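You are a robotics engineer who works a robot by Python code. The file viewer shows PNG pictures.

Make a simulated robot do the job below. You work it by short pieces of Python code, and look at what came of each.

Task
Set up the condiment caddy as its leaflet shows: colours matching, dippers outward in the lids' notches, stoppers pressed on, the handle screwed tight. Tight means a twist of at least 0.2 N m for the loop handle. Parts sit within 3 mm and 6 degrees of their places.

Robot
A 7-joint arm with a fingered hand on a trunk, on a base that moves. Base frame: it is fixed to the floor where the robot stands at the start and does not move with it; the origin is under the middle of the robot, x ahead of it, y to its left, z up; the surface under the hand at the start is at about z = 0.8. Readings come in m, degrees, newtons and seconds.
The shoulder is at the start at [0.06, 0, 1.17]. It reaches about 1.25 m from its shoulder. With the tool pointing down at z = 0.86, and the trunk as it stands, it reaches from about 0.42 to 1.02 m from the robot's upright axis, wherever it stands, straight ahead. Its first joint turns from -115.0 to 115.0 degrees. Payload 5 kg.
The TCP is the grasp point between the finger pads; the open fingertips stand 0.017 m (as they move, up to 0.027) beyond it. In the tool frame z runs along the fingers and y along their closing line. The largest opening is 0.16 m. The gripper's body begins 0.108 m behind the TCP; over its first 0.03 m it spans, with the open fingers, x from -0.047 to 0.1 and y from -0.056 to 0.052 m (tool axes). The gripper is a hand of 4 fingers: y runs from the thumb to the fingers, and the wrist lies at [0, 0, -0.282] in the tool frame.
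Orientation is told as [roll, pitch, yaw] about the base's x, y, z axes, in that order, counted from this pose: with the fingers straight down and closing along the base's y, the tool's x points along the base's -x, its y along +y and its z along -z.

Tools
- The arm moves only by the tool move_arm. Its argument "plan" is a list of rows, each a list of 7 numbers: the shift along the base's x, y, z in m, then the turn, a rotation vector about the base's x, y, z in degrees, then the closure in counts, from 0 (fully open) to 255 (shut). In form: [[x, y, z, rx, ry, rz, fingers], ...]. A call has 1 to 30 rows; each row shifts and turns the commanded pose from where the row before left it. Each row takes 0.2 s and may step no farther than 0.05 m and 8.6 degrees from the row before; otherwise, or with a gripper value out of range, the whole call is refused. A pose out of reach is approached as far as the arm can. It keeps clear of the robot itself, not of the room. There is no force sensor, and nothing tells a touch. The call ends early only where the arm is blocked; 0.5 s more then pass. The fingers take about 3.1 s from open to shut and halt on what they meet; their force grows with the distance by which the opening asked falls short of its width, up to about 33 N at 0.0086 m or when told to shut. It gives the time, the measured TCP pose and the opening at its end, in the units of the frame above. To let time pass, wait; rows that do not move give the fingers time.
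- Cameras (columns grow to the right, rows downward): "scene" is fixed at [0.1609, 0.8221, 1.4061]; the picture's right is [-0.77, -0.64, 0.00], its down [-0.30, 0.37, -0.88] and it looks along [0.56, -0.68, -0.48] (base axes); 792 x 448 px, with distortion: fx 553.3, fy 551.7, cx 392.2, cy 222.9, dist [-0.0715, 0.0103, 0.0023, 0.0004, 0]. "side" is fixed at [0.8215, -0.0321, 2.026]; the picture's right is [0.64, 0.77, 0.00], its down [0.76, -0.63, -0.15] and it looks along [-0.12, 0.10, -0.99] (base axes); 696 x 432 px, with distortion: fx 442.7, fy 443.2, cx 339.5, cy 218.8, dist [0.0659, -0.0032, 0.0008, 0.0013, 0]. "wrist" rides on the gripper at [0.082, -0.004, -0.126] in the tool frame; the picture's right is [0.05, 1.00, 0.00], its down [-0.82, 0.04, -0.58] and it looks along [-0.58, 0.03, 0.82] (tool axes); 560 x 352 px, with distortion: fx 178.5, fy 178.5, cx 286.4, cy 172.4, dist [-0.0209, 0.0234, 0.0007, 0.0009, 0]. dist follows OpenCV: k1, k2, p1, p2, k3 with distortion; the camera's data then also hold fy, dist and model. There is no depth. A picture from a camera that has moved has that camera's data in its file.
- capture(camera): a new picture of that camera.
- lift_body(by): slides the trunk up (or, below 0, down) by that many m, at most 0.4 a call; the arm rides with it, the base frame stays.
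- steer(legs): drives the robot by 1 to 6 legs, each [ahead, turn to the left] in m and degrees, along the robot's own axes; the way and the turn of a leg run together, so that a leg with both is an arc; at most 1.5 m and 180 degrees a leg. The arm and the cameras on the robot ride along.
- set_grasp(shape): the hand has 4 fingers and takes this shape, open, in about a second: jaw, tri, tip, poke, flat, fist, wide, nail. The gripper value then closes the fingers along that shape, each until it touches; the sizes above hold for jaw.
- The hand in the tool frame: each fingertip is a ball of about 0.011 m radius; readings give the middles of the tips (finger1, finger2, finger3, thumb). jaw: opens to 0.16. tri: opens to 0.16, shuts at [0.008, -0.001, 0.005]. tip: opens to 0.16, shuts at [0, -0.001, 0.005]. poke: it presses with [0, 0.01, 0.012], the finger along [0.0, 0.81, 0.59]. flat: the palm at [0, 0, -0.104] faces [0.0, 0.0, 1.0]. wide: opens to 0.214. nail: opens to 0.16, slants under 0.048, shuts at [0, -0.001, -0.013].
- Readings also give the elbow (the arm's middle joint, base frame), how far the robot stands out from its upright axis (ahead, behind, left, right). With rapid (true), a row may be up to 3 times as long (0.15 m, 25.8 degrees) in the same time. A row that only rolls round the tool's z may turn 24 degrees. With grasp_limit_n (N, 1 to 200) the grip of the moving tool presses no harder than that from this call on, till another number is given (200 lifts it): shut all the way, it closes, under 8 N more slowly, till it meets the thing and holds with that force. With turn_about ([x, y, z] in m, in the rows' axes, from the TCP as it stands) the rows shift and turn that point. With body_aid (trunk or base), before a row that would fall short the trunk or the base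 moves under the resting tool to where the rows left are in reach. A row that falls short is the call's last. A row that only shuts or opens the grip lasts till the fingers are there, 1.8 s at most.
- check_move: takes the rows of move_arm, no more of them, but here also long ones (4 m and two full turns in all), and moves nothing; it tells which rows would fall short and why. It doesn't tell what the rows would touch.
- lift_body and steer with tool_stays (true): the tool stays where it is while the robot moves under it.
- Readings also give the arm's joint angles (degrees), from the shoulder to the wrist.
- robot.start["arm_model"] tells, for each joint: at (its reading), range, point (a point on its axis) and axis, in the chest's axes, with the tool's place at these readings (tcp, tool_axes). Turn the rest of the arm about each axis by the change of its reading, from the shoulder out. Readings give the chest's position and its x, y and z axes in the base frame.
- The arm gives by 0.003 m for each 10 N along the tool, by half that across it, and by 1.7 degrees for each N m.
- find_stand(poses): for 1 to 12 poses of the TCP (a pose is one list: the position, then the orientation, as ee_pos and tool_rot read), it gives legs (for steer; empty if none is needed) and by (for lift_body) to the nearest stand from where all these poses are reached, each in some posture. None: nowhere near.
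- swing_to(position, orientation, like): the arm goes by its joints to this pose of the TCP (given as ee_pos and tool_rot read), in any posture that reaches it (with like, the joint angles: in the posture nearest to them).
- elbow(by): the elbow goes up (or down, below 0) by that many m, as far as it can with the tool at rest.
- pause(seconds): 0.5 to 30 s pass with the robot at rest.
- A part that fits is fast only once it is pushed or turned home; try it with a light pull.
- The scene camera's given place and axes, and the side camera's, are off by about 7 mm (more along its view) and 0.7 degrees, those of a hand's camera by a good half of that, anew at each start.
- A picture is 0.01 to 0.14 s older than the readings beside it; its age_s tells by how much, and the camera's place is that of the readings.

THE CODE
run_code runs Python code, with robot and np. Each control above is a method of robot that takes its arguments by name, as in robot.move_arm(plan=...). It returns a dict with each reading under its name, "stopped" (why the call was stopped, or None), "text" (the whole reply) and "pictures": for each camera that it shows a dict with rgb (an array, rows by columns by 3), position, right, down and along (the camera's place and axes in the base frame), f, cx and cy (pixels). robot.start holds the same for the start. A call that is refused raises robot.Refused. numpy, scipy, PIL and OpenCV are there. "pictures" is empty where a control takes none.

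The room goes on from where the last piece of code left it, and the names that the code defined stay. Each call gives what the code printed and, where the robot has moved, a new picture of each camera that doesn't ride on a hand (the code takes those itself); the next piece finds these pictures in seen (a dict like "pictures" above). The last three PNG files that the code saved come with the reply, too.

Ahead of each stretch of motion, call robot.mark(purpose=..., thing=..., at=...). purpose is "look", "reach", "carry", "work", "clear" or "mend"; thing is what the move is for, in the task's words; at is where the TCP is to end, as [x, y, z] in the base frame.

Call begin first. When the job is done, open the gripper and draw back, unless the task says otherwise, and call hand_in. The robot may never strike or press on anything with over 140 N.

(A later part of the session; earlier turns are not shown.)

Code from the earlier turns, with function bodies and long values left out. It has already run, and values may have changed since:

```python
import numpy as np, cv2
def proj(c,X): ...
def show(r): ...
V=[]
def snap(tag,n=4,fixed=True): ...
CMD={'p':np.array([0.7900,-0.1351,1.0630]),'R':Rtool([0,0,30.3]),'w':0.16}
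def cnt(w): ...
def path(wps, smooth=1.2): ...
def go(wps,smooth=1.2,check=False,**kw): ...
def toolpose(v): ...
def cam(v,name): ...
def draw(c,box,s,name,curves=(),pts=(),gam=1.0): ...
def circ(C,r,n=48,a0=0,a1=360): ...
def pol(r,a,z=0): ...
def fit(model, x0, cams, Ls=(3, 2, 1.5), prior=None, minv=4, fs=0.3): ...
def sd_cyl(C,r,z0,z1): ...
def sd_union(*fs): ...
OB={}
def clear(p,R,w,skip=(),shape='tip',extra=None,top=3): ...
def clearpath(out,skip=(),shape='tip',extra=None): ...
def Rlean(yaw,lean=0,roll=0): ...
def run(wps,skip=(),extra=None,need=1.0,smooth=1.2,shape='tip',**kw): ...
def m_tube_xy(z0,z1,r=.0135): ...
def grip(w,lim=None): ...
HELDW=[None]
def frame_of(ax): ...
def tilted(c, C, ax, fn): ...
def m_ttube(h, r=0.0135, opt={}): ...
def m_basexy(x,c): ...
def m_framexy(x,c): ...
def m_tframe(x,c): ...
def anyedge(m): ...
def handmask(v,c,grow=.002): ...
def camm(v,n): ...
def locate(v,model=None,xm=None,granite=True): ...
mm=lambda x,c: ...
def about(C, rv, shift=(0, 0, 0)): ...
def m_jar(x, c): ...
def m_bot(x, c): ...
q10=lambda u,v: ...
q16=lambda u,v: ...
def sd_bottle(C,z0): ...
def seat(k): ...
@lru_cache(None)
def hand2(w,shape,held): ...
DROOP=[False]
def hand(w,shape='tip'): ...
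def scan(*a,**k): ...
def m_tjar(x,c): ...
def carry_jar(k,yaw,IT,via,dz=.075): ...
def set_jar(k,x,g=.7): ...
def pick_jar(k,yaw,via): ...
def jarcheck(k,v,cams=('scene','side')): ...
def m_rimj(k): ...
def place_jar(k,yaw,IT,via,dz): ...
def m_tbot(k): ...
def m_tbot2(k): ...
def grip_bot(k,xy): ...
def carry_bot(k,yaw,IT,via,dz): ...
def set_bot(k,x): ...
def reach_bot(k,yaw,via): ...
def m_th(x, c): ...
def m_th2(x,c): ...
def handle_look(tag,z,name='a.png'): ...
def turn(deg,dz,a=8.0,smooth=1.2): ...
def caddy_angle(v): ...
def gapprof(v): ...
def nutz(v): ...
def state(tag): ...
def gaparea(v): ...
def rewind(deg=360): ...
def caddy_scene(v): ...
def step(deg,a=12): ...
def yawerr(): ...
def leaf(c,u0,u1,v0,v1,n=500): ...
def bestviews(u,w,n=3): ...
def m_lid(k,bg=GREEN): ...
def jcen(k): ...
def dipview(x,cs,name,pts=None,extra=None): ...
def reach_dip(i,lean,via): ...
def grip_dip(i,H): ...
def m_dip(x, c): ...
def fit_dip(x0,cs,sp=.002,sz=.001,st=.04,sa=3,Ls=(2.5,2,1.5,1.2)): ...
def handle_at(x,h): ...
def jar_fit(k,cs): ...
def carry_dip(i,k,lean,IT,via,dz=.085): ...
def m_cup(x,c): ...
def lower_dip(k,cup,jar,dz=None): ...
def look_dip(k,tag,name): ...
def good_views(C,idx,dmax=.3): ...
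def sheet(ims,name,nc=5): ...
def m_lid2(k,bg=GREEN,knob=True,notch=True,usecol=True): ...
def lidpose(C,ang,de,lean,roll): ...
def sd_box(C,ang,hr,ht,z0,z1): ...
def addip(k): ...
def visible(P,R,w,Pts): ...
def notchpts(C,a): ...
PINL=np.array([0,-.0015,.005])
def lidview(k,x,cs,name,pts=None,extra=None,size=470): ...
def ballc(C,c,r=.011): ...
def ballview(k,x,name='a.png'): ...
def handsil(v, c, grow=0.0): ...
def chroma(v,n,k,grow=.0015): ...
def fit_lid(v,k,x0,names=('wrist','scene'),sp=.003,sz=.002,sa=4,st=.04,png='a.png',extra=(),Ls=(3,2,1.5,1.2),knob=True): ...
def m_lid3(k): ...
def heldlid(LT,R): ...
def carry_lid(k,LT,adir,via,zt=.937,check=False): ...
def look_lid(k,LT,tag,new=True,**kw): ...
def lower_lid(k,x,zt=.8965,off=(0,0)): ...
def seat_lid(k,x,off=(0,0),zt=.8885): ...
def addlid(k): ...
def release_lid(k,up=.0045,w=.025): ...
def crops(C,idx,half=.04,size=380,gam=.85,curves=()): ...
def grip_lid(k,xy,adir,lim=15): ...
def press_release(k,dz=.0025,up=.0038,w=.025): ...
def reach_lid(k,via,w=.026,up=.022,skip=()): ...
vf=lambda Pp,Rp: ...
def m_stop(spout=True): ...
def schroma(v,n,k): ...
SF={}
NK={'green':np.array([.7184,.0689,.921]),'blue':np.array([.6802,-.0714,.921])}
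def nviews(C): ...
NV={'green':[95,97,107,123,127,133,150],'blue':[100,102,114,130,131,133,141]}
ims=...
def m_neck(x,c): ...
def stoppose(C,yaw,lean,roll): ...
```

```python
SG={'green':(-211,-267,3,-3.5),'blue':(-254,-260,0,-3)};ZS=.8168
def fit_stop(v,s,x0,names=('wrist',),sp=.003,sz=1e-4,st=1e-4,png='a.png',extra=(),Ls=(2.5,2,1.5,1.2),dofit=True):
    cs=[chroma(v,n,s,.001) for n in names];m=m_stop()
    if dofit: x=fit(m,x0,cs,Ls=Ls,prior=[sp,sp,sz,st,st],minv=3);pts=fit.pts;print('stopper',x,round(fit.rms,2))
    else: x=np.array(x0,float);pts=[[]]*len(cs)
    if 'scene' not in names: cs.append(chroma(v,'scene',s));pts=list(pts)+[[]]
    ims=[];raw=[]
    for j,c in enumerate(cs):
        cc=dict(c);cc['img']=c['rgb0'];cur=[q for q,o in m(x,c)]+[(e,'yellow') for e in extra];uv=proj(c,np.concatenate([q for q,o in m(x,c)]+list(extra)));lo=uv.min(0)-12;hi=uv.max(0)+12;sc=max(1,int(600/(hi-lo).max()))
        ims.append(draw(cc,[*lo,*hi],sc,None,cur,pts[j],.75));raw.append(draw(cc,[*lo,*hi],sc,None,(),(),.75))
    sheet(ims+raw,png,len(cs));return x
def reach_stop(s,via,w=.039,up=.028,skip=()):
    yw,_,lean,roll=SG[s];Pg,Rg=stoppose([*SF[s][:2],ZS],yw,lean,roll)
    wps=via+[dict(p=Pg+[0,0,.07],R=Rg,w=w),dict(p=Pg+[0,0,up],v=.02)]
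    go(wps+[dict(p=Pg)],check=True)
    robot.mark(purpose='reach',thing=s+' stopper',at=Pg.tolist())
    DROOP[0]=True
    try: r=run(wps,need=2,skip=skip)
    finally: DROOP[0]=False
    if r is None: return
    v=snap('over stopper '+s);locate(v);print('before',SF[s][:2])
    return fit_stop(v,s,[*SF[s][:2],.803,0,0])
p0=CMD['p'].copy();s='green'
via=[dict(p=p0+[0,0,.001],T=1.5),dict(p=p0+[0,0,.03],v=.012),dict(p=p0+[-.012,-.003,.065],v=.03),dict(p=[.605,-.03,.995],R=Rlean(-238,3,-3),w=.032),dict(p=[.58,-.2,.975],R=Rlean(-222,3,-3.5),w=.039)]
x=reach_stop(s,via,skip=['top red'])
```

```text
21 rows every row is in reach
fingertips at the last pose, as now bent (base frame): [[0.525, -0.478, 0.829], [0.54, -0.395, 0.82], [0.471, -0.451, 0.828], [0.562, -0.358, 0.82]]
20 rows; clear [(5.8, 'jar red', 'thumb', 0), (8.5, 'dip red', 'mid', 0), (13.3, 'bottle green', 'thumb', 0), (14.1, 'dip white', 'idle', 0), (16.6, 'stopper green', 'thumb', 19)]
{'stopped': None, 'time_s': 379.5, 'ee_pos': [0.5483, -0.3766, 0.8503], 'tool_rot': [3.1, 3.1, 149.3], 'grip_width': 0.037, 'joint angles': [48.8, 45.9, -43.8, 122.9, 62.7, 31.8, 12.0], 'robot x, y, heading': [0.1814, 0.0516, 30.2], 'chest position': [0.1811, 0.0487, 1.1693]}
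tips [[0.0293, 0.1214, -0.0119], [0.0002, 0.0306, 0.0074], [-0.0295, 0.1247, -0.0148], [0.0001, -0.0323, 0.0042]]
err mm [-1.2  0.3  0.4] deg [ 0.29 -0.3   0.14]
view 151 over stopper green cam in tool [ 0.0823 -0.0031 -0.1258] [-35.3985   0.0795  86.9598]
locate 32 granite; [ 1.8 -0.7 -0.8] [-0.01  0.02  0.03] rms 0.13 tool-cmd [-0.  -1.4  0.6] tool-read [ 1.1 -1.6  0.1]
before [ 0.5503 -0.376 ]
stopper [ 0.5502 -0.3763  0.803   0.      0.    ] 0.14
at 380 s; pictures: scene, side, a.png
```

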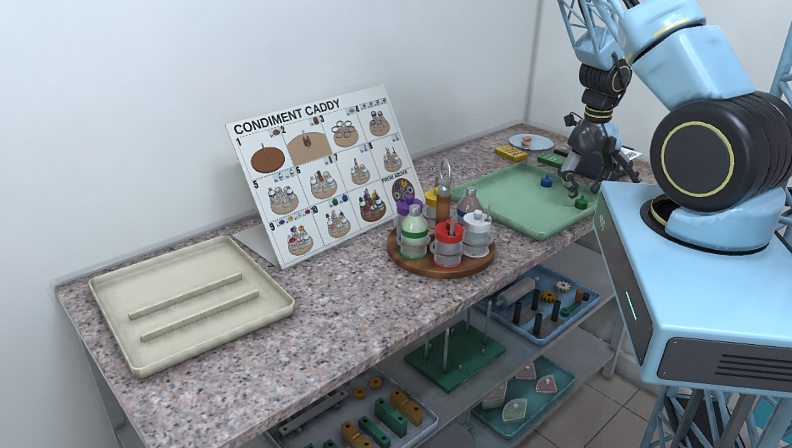

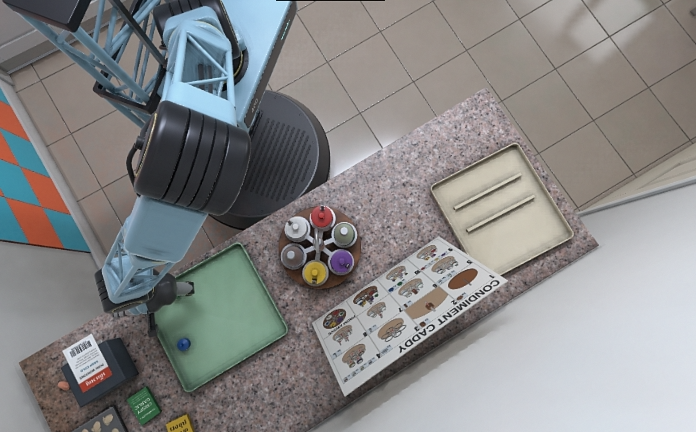

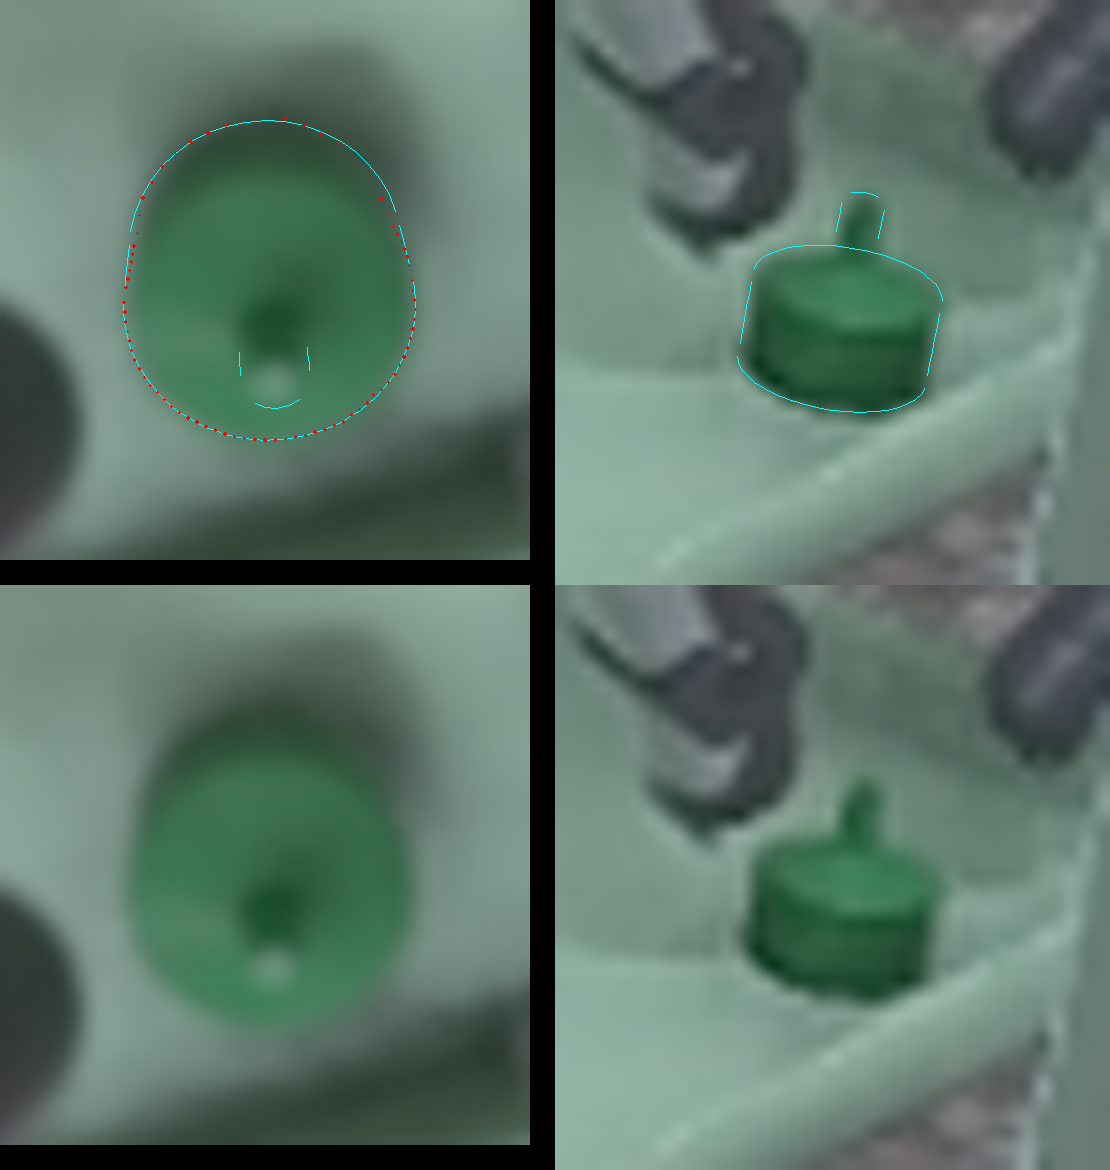

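```python
def down_stop(s,xy):
    p,R=toolpose(V[-1]);d=np.r_[xy,ZS]-(p+R@PINL);print('shift',d)
    p1=CMD['p']+d
    go([dict(p=p1+[0,0,.006],v=.012),dict(p=p1,v=.005)])
    v=snap('at stopper '+s);locate(v);p,R=toolpose(v);T=np.array(v['tips'])[[1,3]]@R.T+p;print('balls',T,'pinch',p+R@PINL)
    return fit_stop(v,s,[*xy,.803,0,0])
x=down_stop(s,np.array([.5502,-.3762]))
```

```text
shift [-0.0001  0.0011 -0.0286]
{'stopped': None, 'time_s': 380.7, 'ee_pos': [0.5501, -0.3756, 0.8258], 'tool_rot': [3.1, 3.1, 149.3], 'grip_width': 0.0371, 'joint angles': [51.1, 47.9, -40.5, 122.5, 66.0, 29.6, 9.4], 'robot x, y, heading': [0.1814, 0.0516, 30.2], 'chest position': [0.181, 0.0488, 1.1693]}
tips [[0.0293, 0.1214, -0.0119], [0.0002, 0.0306, 0.0074], [-0.0295, 0.1247, -0.0148], [0.0001, -0.0323, 0.0042]]
err mm [0.7 0.1 4.5] deg [ 0.29 -0.3   0.14]
view 152 at stopper green cam in tool [ 0.0819 -0.0034 -0.1231] [-35.291   -0.0017  87.0852]
locate 21 granite; [ 1.4 -1.6 -0.5] [-0.07  0.05  0.08] rms 0.19 tool-cmd [ 1.7 -1.9  2. ] tool-read [ 1.  -2.  -2.5]
balls [[ 0.5357 -0.4045  0.8177]
 [ 0.5678 -0.3503  0.8174]] pinch [ 0.5519 -0.3767  0.8183]
stopper [ 0.5498 -0.376   0.8023  0.      0.    ] 0.15
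at 381 s; pictures: scene, side, a.png
```

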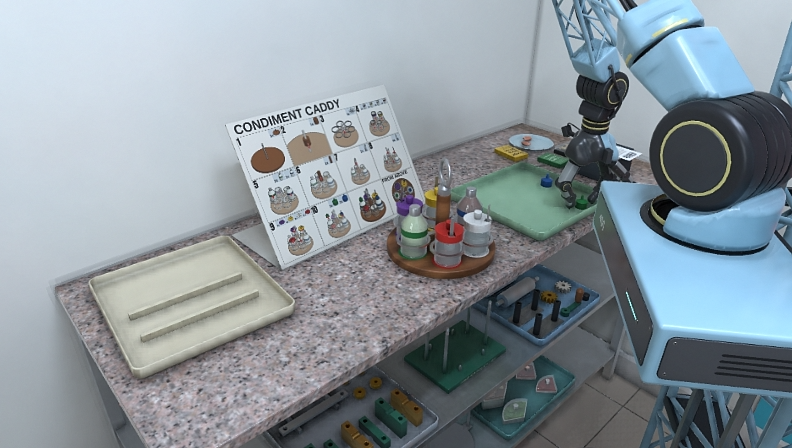

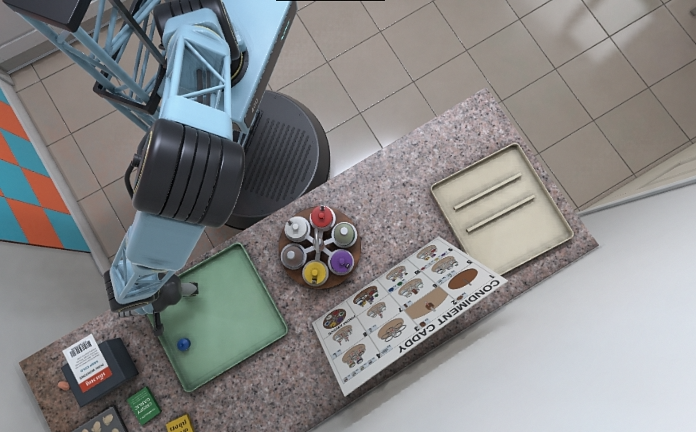

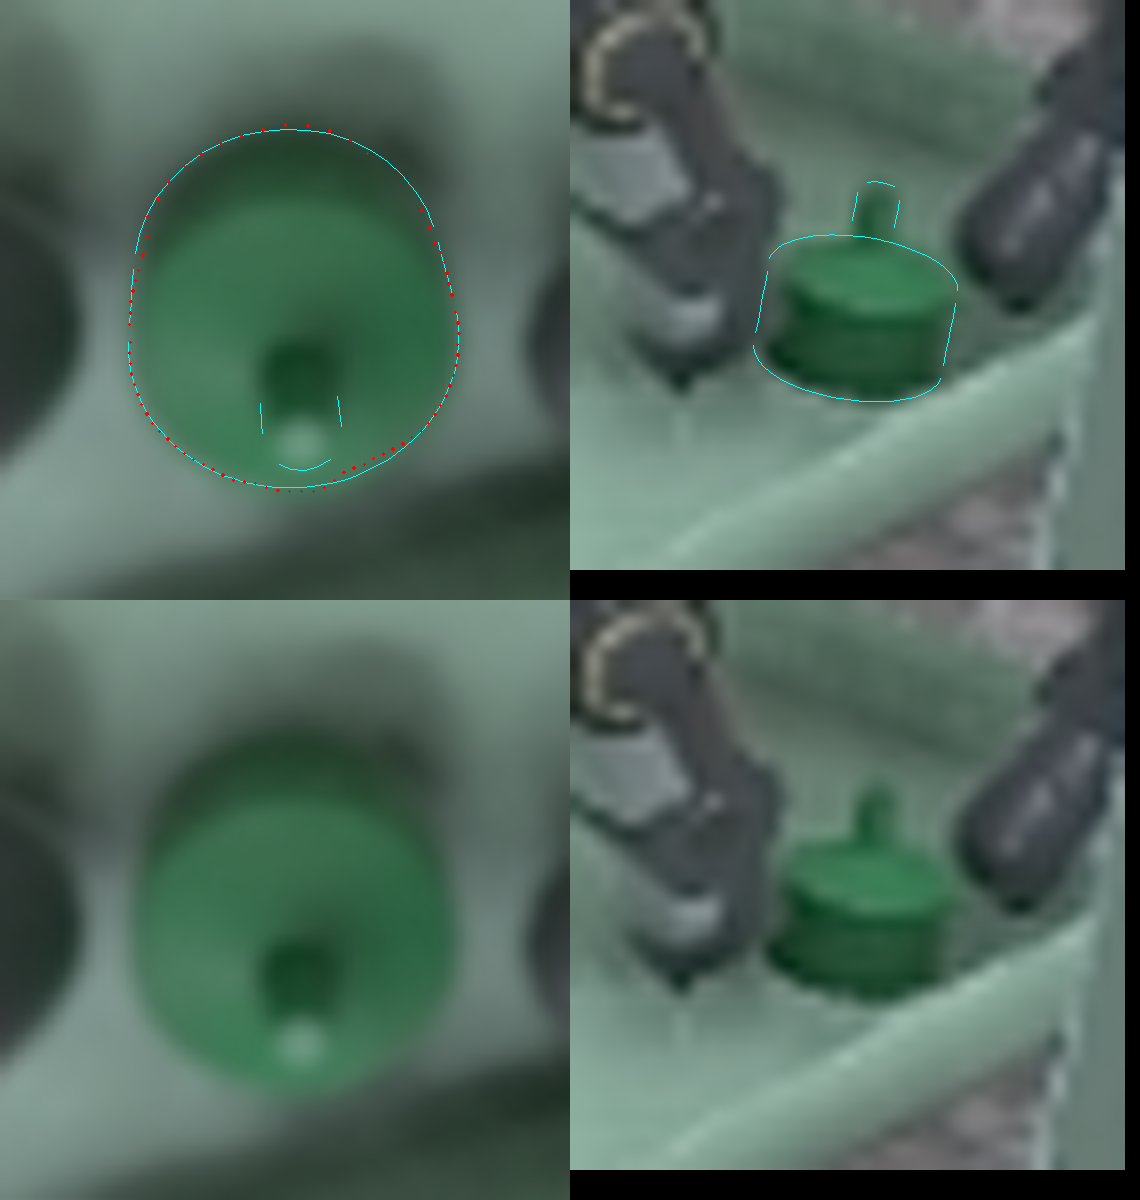

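```python
v=V[-1];p,R=toolpose(v);T=np.array(v['tips'])[[1,3]]@R.T+p;c=cam(v,'scene')
cur=[ballc(t,c) for t in T]+[(np.array([t,[*t[:2],.8025]]),'yellow') for t in T]+[(circ([*t[:2],.8025],.002),'yellow') for t in T]
uv=proj(c,np.array([[*x[:2],.812]]))[0]
sheet([draw(c,[*(uv-[20,14]),*(uv+[20,14])],22,None,cur,(),.8),draw(c,[*(uv-[20,14]),*(uv+[20,14])],22,None,(),(),.8)],'a.png',2)
```

```text
at 381 s; pictures: a.png
```

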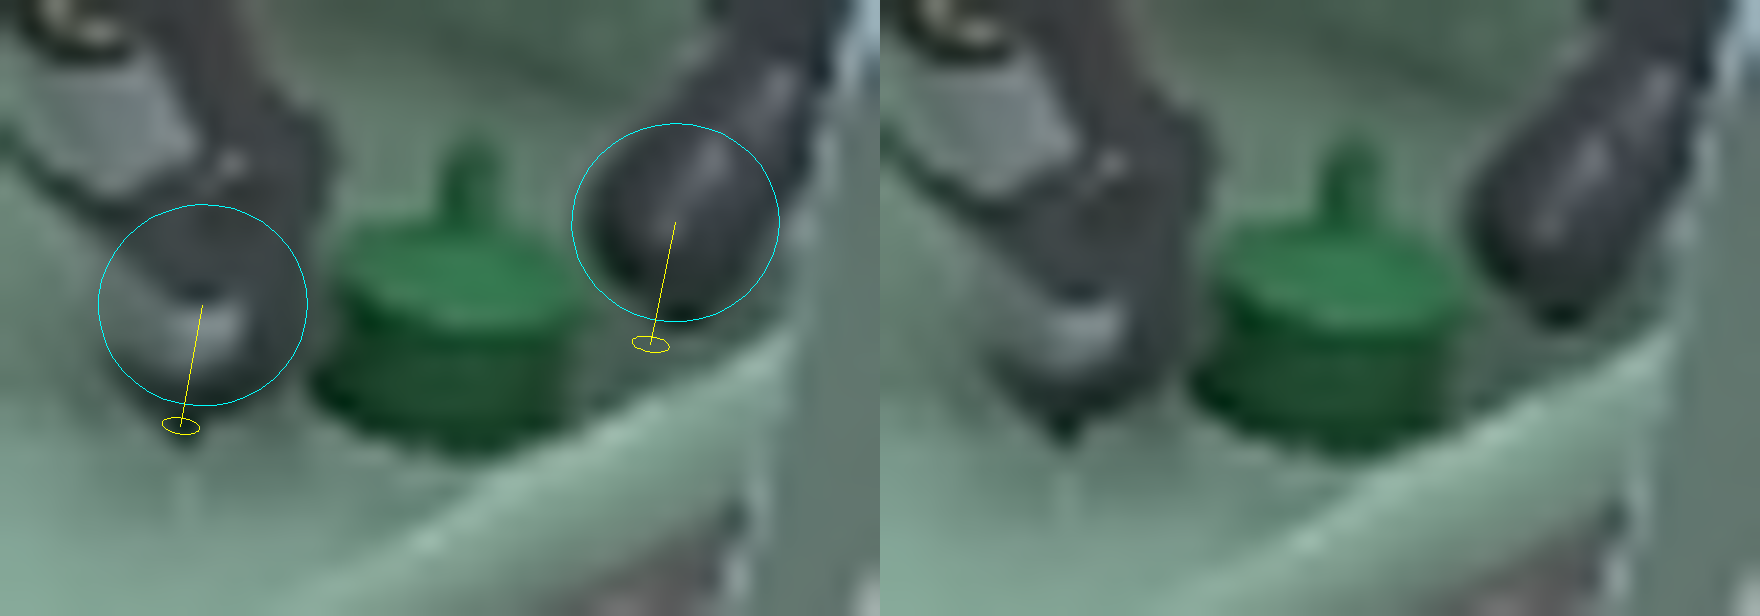

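```python
def close_stop(s,d,xy,lim=20):
    r=robot.move_arm(plan=[[*d,0,0,0,cnt(CMD['w'])]]+[[0,0,0,0,0,0,255]]*4,grasp_limit_n=lim);CMD['p']=CMD['p']+d;CMD['w']=0;show(r);HELDW[0]=.028
    v=snap('stopper gripped '+s);locate(v);p,R=toolpose(v);T=np.array(v['tips'])[[1,3]]@R.T+p;print('balls',T)
    x=fit_stop(v,s,[*xy,.803,0,0]);LT=R.T@(x[:3]-p);print('stopper in tool',LT,'top-of-skirt point',R.T@(x[:3]+[0,0,.015]-p));return x,LT
tx=CMD['R'][:,0].copy();tx[2]=0
x,LT=close_stop(s,-tx*.0015+[0,0,.0009],x[:2])
```

```text
{'stopped': None, 'time_s': 383.0, 'ee_pos': [0.5492, -0.3768, 0.8243], 'tool_rot': [3.1, 3.1, 149.3], 'grip_width': 0.0251, 'joint angles': [51.3, 47.7, -40.4, 122.8, 66.2, 29.3, 8.9], 'robot x, y, heading': [0.1814, 0.0516, 30.2], 'chest position': [0.181, 0.0488, 1.1693]}
tips [[0.0298, 0.1026, 0.001], [-0.0002, 0.0223, 0.0061], [-0.0298, 0.0954, 0.0041], [0.0, -0.0247, 0.0039]]
view 153 stopper gripped green cam in tool [ 0.0802 -0.0036 -0.1254] [-35.1512   0.111   87.0776]
locate 17 granite; [ 1.5 -0.7 -1.5] [0.08 0.01 0.05] rms 0.24 tool-cmd [ 0.9 -2.2  0.7] tool-read [-0.1 -0.3 -1.4]
balls [[ 0.5376 -0.3966  0.8181]
 [ 0.5618 -0.3563  0.8177]]
stopper [ 0.5493 -0.3772  0.803  -0.     -0.    ] 0.15
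stopper in tool [-0.0009 -0.0011  0.0199] top-of-skirt point [-0.0001 -0.0003  0.0049]
at 383 s; pictures: scene, side, a.png
```

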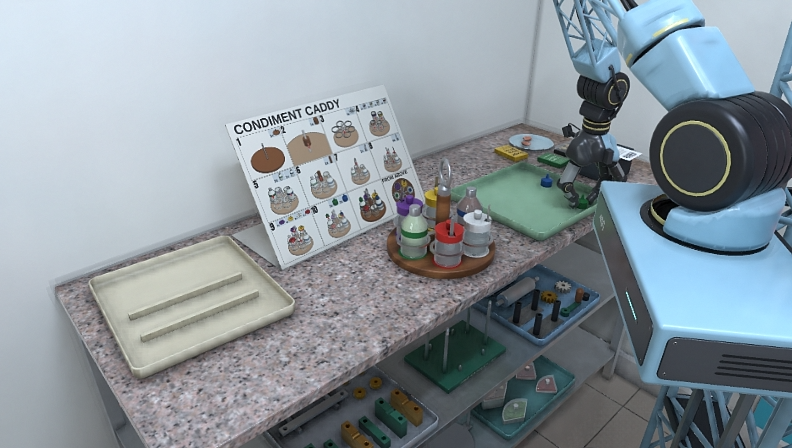

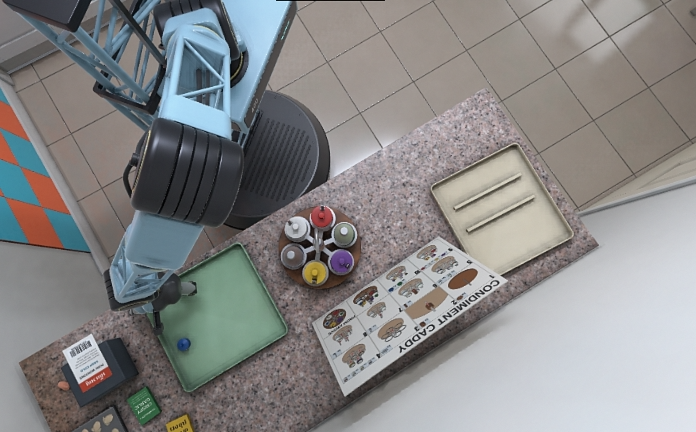

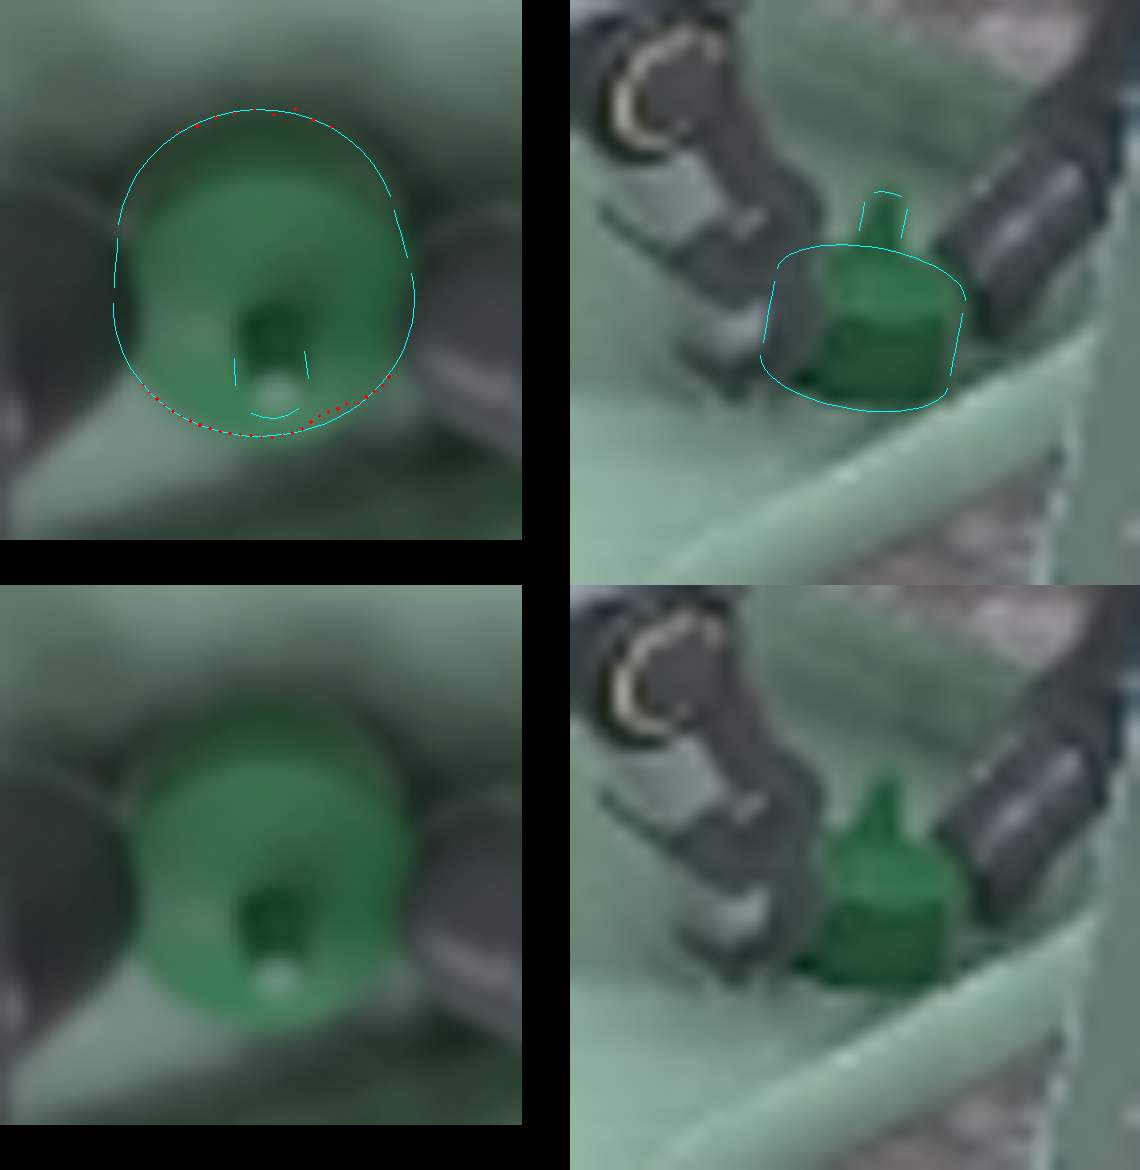

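```python
_,yp,lean,roll=SG[s];Rp=Rlean(yp,lean,roll);Pp=np.r_[NK[s][:2],.907]-Rp@LT
robot.mark(purpose='carry',thing='green stopper',at=Pp.tolist());p0=CMD['p'].copy()
go([dict(p=p0+[0,0,.01],v=.005),dict(p=p0+[0.003,0.003,.04],v=.02)])
v=snap('stopper lifted');locate(v);p,R=toolpose(v)
x=fit_stop(v,s,[*(p+R@LT),0,0],names=('wrist','scene'),sp=.002,sz=.002,st=.03);print(R.T@(x[:3]-p),LT)
```

```text
{'stopped': None, 'time_s': 384.4, 'ee_pos': [0.5519, -0.3721, 0.8643], 'tool_rot': [3.2, 3.2, 149.3], 'grip_width': 0.0251, 'joint angles': [46.8, 45.0, -45.7, 123.3, 61.7, 32.8, 13.4], 'robot x, y, heading': [0.1814, 0.0516, 30.2], 'chest position': [0.1807, 0.0488, 1.1696]}
tips [[0.03, 0.0996, 0.0029], [-0.0002, 0.0223, 0.0061], [-0.0303, 0.0956, 0.0048], [0.0, -0.0247, 0.0039]]
err mm [ 0.8 -0.1  2.1] deg [ 0.16 -0.33  0.13]
view 154 stopper lifted cam in tool [ 0.0814 -0.0038 -0.124 ] [-35.2663   0.0231  86.996 ]
locate 34 granite; [ 1.3 -1.4  0.4] [-0.01  0.04  0.02] rms 0.16 tool-cmd [ 1.3 -1.5  1.3] tool-read [ 0.6 -1.4 -0.7]
stopper [ 0.5525 -0.3738  0.8445 -0.0114  0.0264] 0.22
[-0.0008 -0.0008  0.0191] [-0.0009 -0.0011  0.0199]
at 384 s; pictures: scene, side, a.png
```

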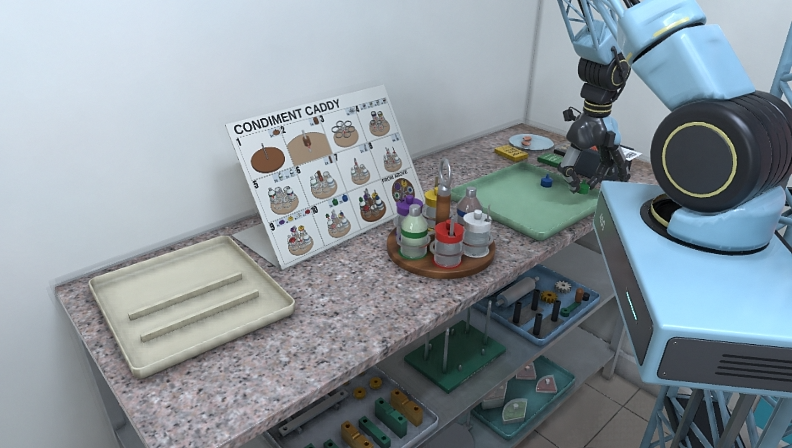

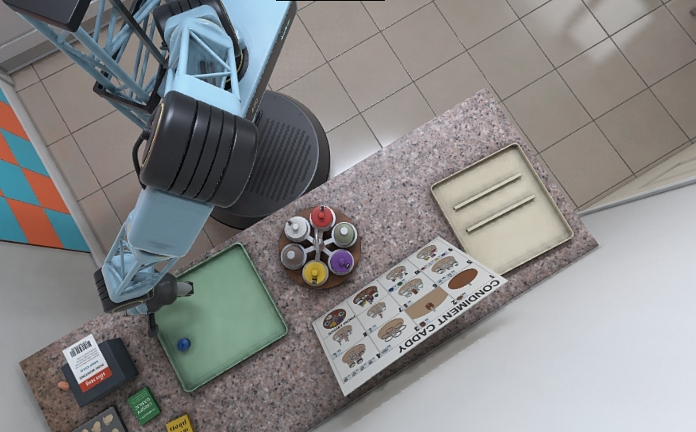

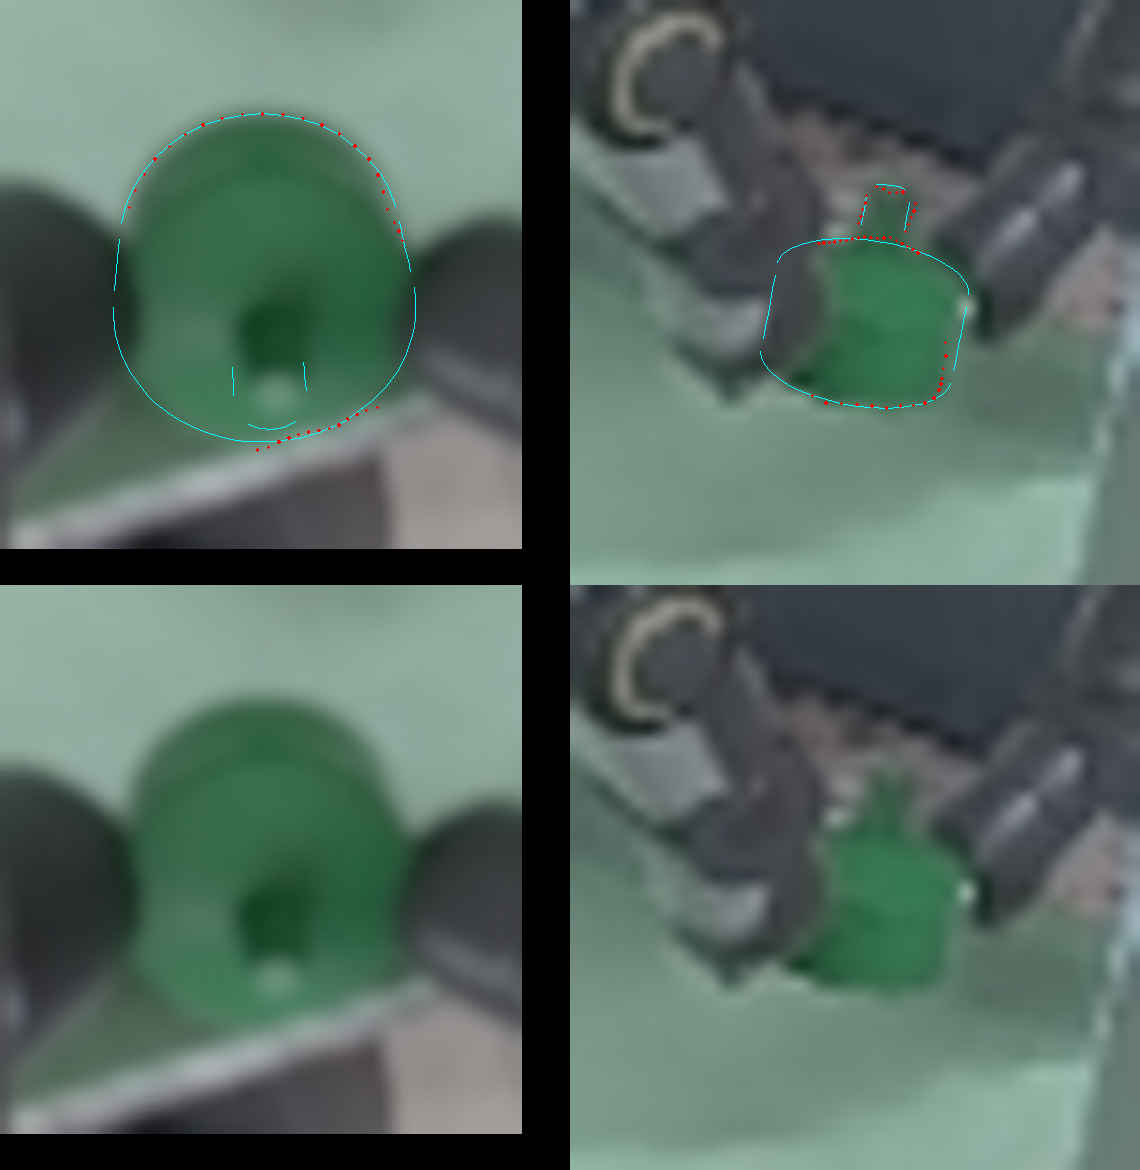

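```python
LT=np.array([-.0009,-.0008,.0196])
def heldstop(LT,R): return np.array([[*(LT+R.T@pol(.0085,a,.0065)),.0068] for a in range(0,360,45)])
def look_stop(s,tag,new=True,dofit=True,**kw):
    if new: locate(snap(tag))
    v=V[-1];p,R=toolpose(v);x0=np.r_[p+R@LT,0,0]
    ex=[circ(NK[s],.0092),circ(NK[s]-[0,0,.0015],.0107),circ(NK[s]-[0,0,.0165],.0107)]
    x=fit_stop(v,s,x0,names=('wrist','scene'),sp=.001,sz=.001,st=.01,extra=ex,dofit=dofit,**kw);print('by hand',x0[:3],'stopper-neck mm: fit',np.round((x[:3]-NK[s])*1e3,1),'hand',np.round((x0[:3]-NK[s])*1e3,1));return x
def carry_stop(s,via,zb=.9265,check=False):
    _,yp,lean,roll=SG[s];Rp=Rlean(yp,lean,roll);Pp=np.r_[NK[s][:2],zb]-Rp@LT-[0,0,.001]
    wps=via+[dict(p=Pp+[0,0,.03],R=Rp),dict(p=Pp,v=.016)];H=heldstop(LT,CMD['R'])
    if check:
        out=path(wps);print(len(out),clearpath(out,['floor','stopper '+s],'tip',H));go(wps+[dict(p=Pp+[0,0,-.03])],check=True);return
    r=run(wps,extra=H,skip=['floor','stopper '+s],need=1)
    if r is None: return
    OB.pop('stopper '+s,None);return look_stop(s,'stopper over '+s)
p0=CMD['p'].copy()
via=[dict(p=p0+[.012,.03,.05],v=.03),dict(p=[.605,-.16,.985],R=Rlean(-235,3,-3.5)),dict(p=[.625,.02,1.005],R=Rlean(-258,3,-3.5)),dict(p=[.675,.078,.995],R=Rlean(-267,3,-3.5))]
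carry_stop(s,via,check=True)
```

```text
18 [(2.5, 'bottle green', 'held', 17), (12.4, 'handle', 'thumb', 12), (24.6, 'dip red', 'idle', 17), (34.7, 'rimR', 'held', 0), (36.5, 'top red', 'idle', 17)]
19 rows every row is in reach
fingertips at the last pose, as now bent (base frame): [[0.621, 0.033, 0.923], [0.697, 0.068, 0.914], [0.622, 0.093, 0.917], [0.743, 0.07, 0.913]]
at 384 s; pictures: scene, side
```

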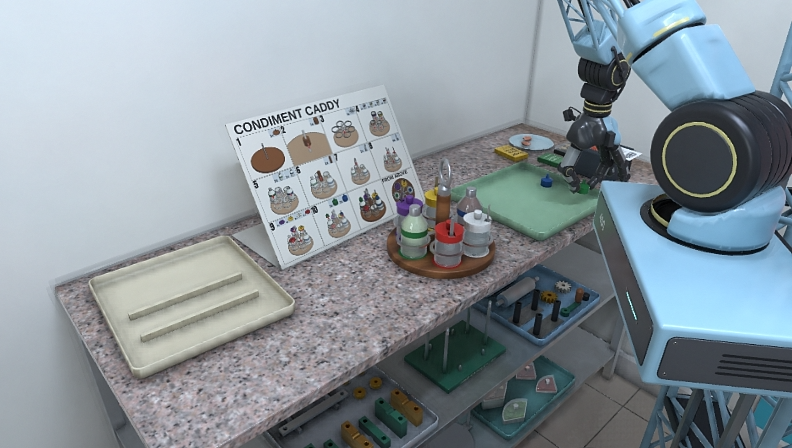

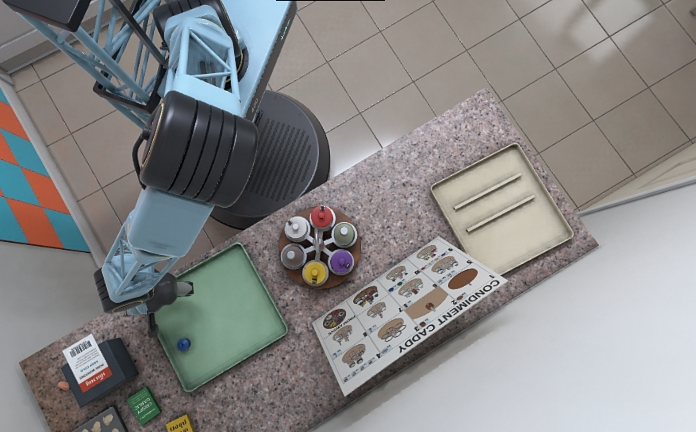

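```python
x=carry_stop(s,via,zb=.9325)
```

```text
18 rows; clear [(8.5, 'bottle green', 'held', 17), (12.4, 'handle', 'thumb', 12), (28.4, 'dip red', 'idle', 17), (34.7, 'rimR', 'held', 0), (42.0, 'top red', 'idle', 17)]
{'stopped': None, 'time_s': 388.6, 'ee_pos': [0.7182, 0.0701, 0.954], 'tool_rot': [3.4, 3.2, 93.5], 'grip_width': 0.0251, 'joint angles': [-17.0, 36.0, -56.4, 127.3, 40.7, 41.8, 139.0], 'robot x, y, heading': [0.1814, 0.0516, 30.2], 'chest position': [0.1818, 0.0489, 1.1708]}
tips [[0.03, 0.0996, 0.0029], [-0.0002, 0.0223, 0.0061], [-0.0303, 0.0956, 0.0048], [0.0, -0.0247, 0.0039]]
err mm [-0.4  0.2  2.9] deg [-0.2  -0.12  0.32]
view 155 stopper over green cam in tool [ 0.0819 -0.0033 -0.1227] [-35.444   -0.0177  87.128 ]
locate 152 granite; [ 0.6 -1.7  0.4] [-0.02  0.02  0.19] rms 0.1 tool-cmd [-0.4 -1.1  1.2] tool-read [-0.1 -1.3 -1.7]
stopper [ 0.7179  0.0689  0.9324 -0.0019 -0.0036] 0.16
by hand [0.7178 0.0687 0.9327] stopper-neck mm: fit [-0.3 -0.9 12.3] hand [-0.4 -1.1 12.6]
at 389 s; pictures: scene, side, a.png
```

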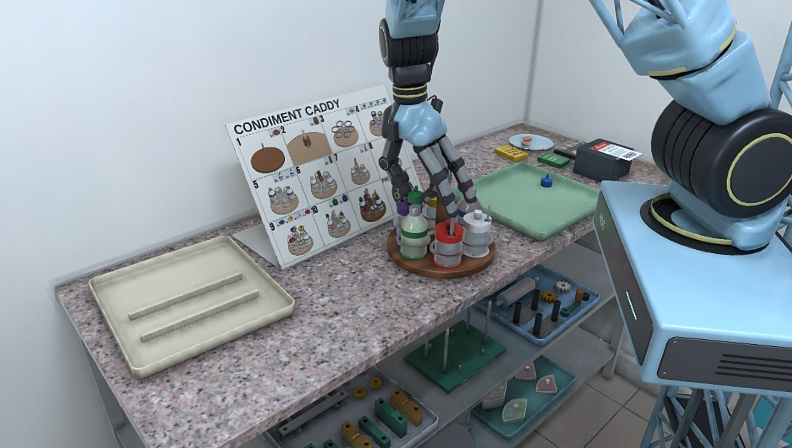

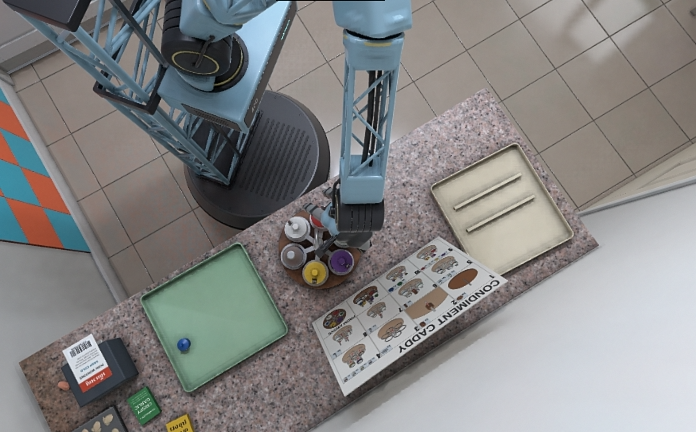

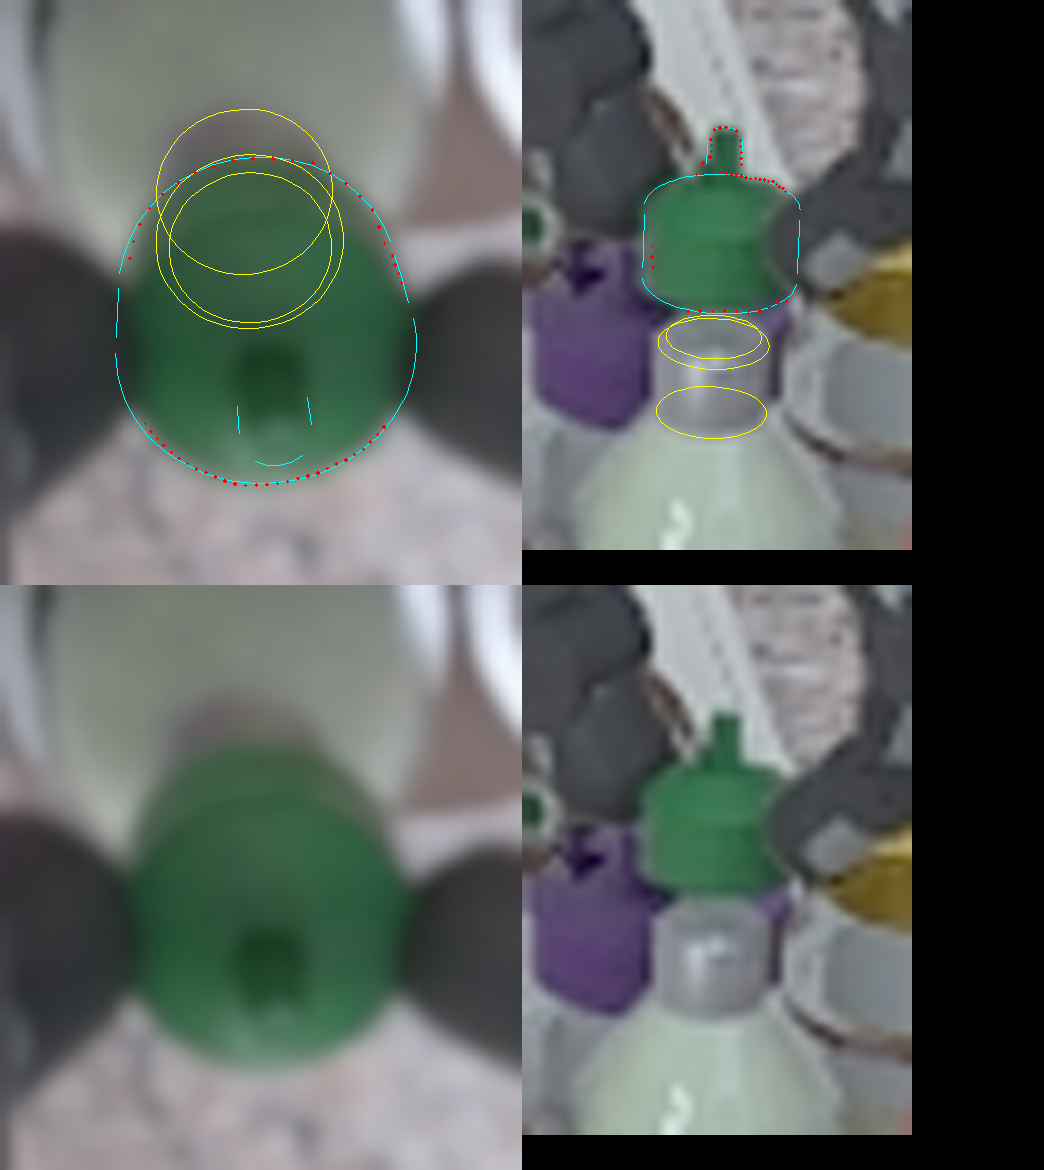

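```python
def step_stop(s,x,zb,v=.004,gain=1.):
    d=np.r_[(NK[s][:2]-x[:2])*gain,0];p1=CMD['p']+d;dz=zb-x[2];print('shift',d,dz)
    go([dict(p=p1+[0,0,dz*.2],v=v,T=1),dict(p=p1+[0,0,dz],v=v)])
step_stop(s,np.array([.7178,.0688,.9325]),.922)
x=look_stop(s,'stopper low green')
```

```text
shift [0.0004 0.001  0.    ] -0.010499999999999954
{'stopped': None, 'time_s': 389.9, 'ee_pos': [0.7197, 0.0718, 0.9448], 'tool_rot': [3.3, 3.2, 93.5], 'grip_width': 0.0251, 'joint angles': [-16.1, 36.7, -55.2, 127.4, 41.9, 40.9, 138.3], 'robot x, y, heading': [0.1814, 0.0516, 30.2], 'chest position': [0.182, 0.049, 1.1708]}
tips [[0.03, 0.0996, 0.0029], [-0.0002, 0.0223, 0.0061], [-0.0303, 0.0956, 0.0048], [0.0, -0.0247, 0.0039]]
err mm [0.7 0.9 4.2] deg [-0.19 -0.22  0.33]
view 156 stopper low green cam in tool [ 0.0826 -0.0027 -0.1226] [-35.367    0.056   87.0431]
locate 146 granite; [ 0.8 -1.6  0.2] [0.01 0.   0.09] rms 0.09 tool-cmd [ 0.1 -1.2  2.2] tool-read [-0.6 -2.  -2. ]
stopper [0.7189 0.0696 0.9232 0.0055 0.0036] 0.23
by hand [0.7187 0.0696 0.9232] stopper-neck mm: fit [ 0.7 -0.2  3.1] hand [ 0.5 -0.2  3.1]
at 390 s; pictures: scene, side, a.png
```

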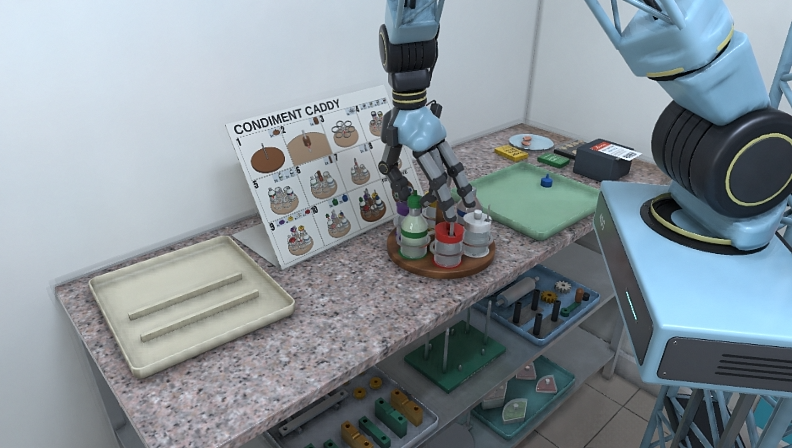

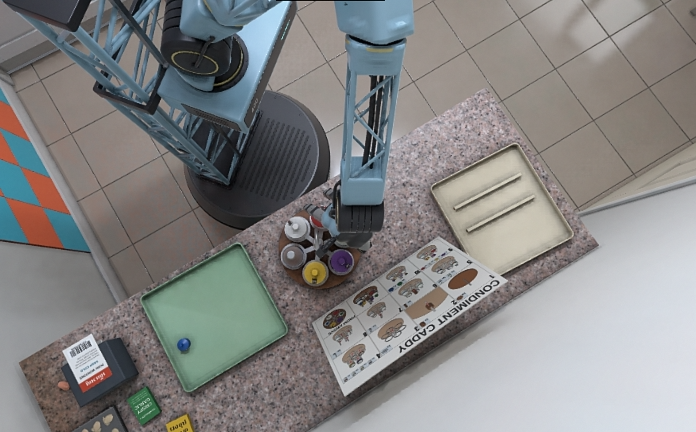

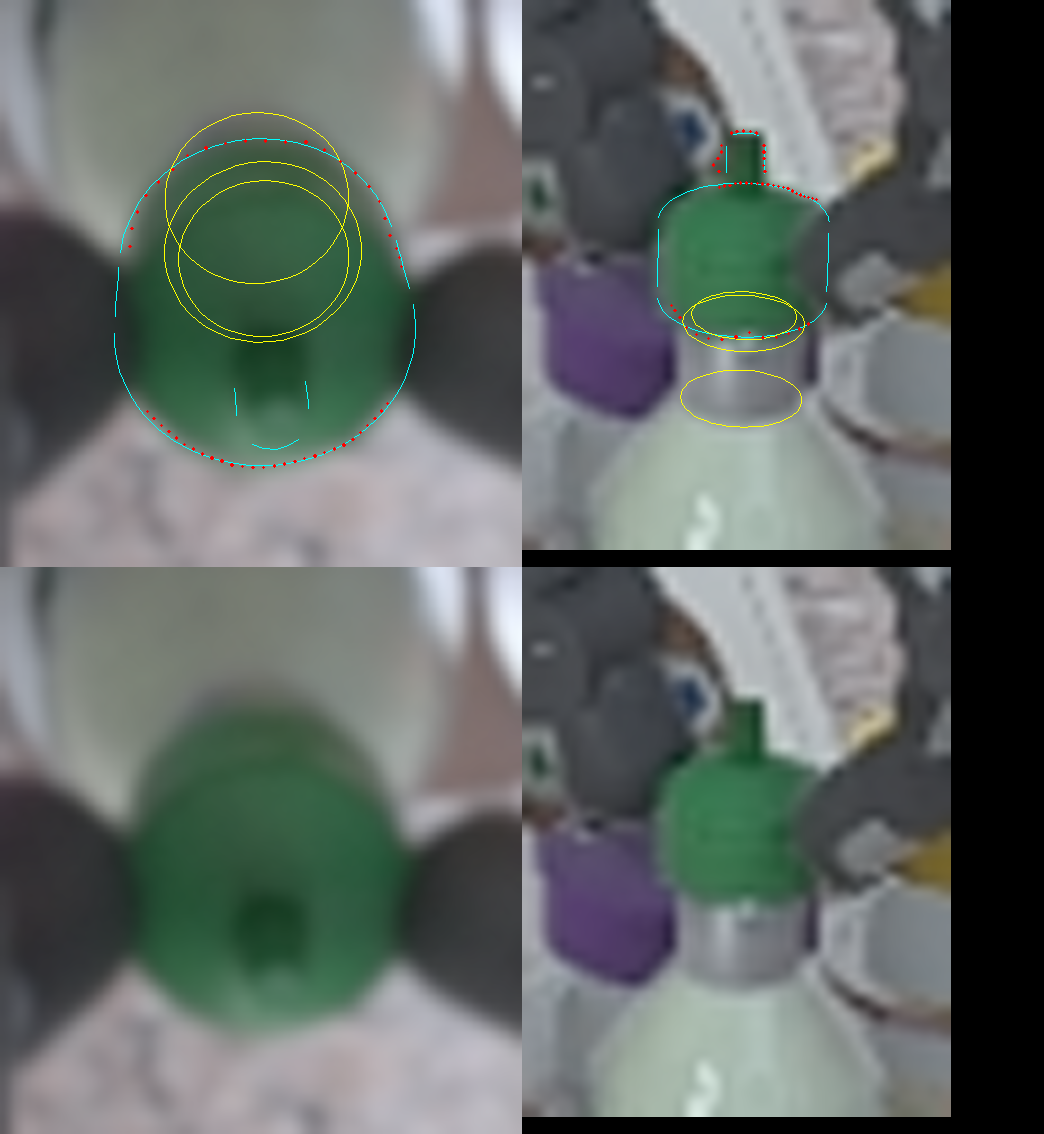

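```python
robot.mark(purpose='work',thing='green stopper',at=(CMD['p']+[0,0,-.017]).tolist())
step_stop(s,x,.914,v=.0025,gain=.6)
x=look_stop(s,'stopper on green')
```

```text
shift [-0.0004  0.0001  0.    ] -0.009187432400409423
{'stopped': None, 'time_s': 391.2, 'ee_pos': [0.7187, 0.0696, 0.9339], 'tool_rot': [3.5, 3.2, 93.5], 'grip_width': 0.025, 'joint angles': [-15.1, 37.6, -54.0, 127.5, 43.1, 40.1, 137.4], 'robot x, y, heading': [0.1814, 0.0516, 30.2], 'chest position': [0.182, 0.049, 1.1708]}
tips [[0.03, 0.0996, 0.0029], [-0.0002, 0.0223, 0.0061], [-0.0303, 0.0956, 0.0048], [0.0, -0.0247, 0.0039]]
err mm [ 0.2 -1.4  2.5] deg [-0.2  -0.02  0.32]
view 157 stopper on green cam in tool [ 0.0812 -0.0038 -0.1243] [-35.2804  -0.1406  87.0829]
locate 147 granite; [ 0.2 -1.2 -0.5] [0.07 0.07 0.14] rms 0.1 tool-cmd [ 0.5 -1.6  1.2] tool-read [ 0.3 -0.2 -1.3]
stopper [ 0.7188  0.0695  0.9129  0.0004 -0.0039] 0.19
by hand [0.7186 0.0692 0.913 ] stopper-neck mm: fit [ 0.6 -0.3 -7.2] hand [ 0.4 -0.6 -7.1]
at 391 s; pictures: scene, side, a.png
```

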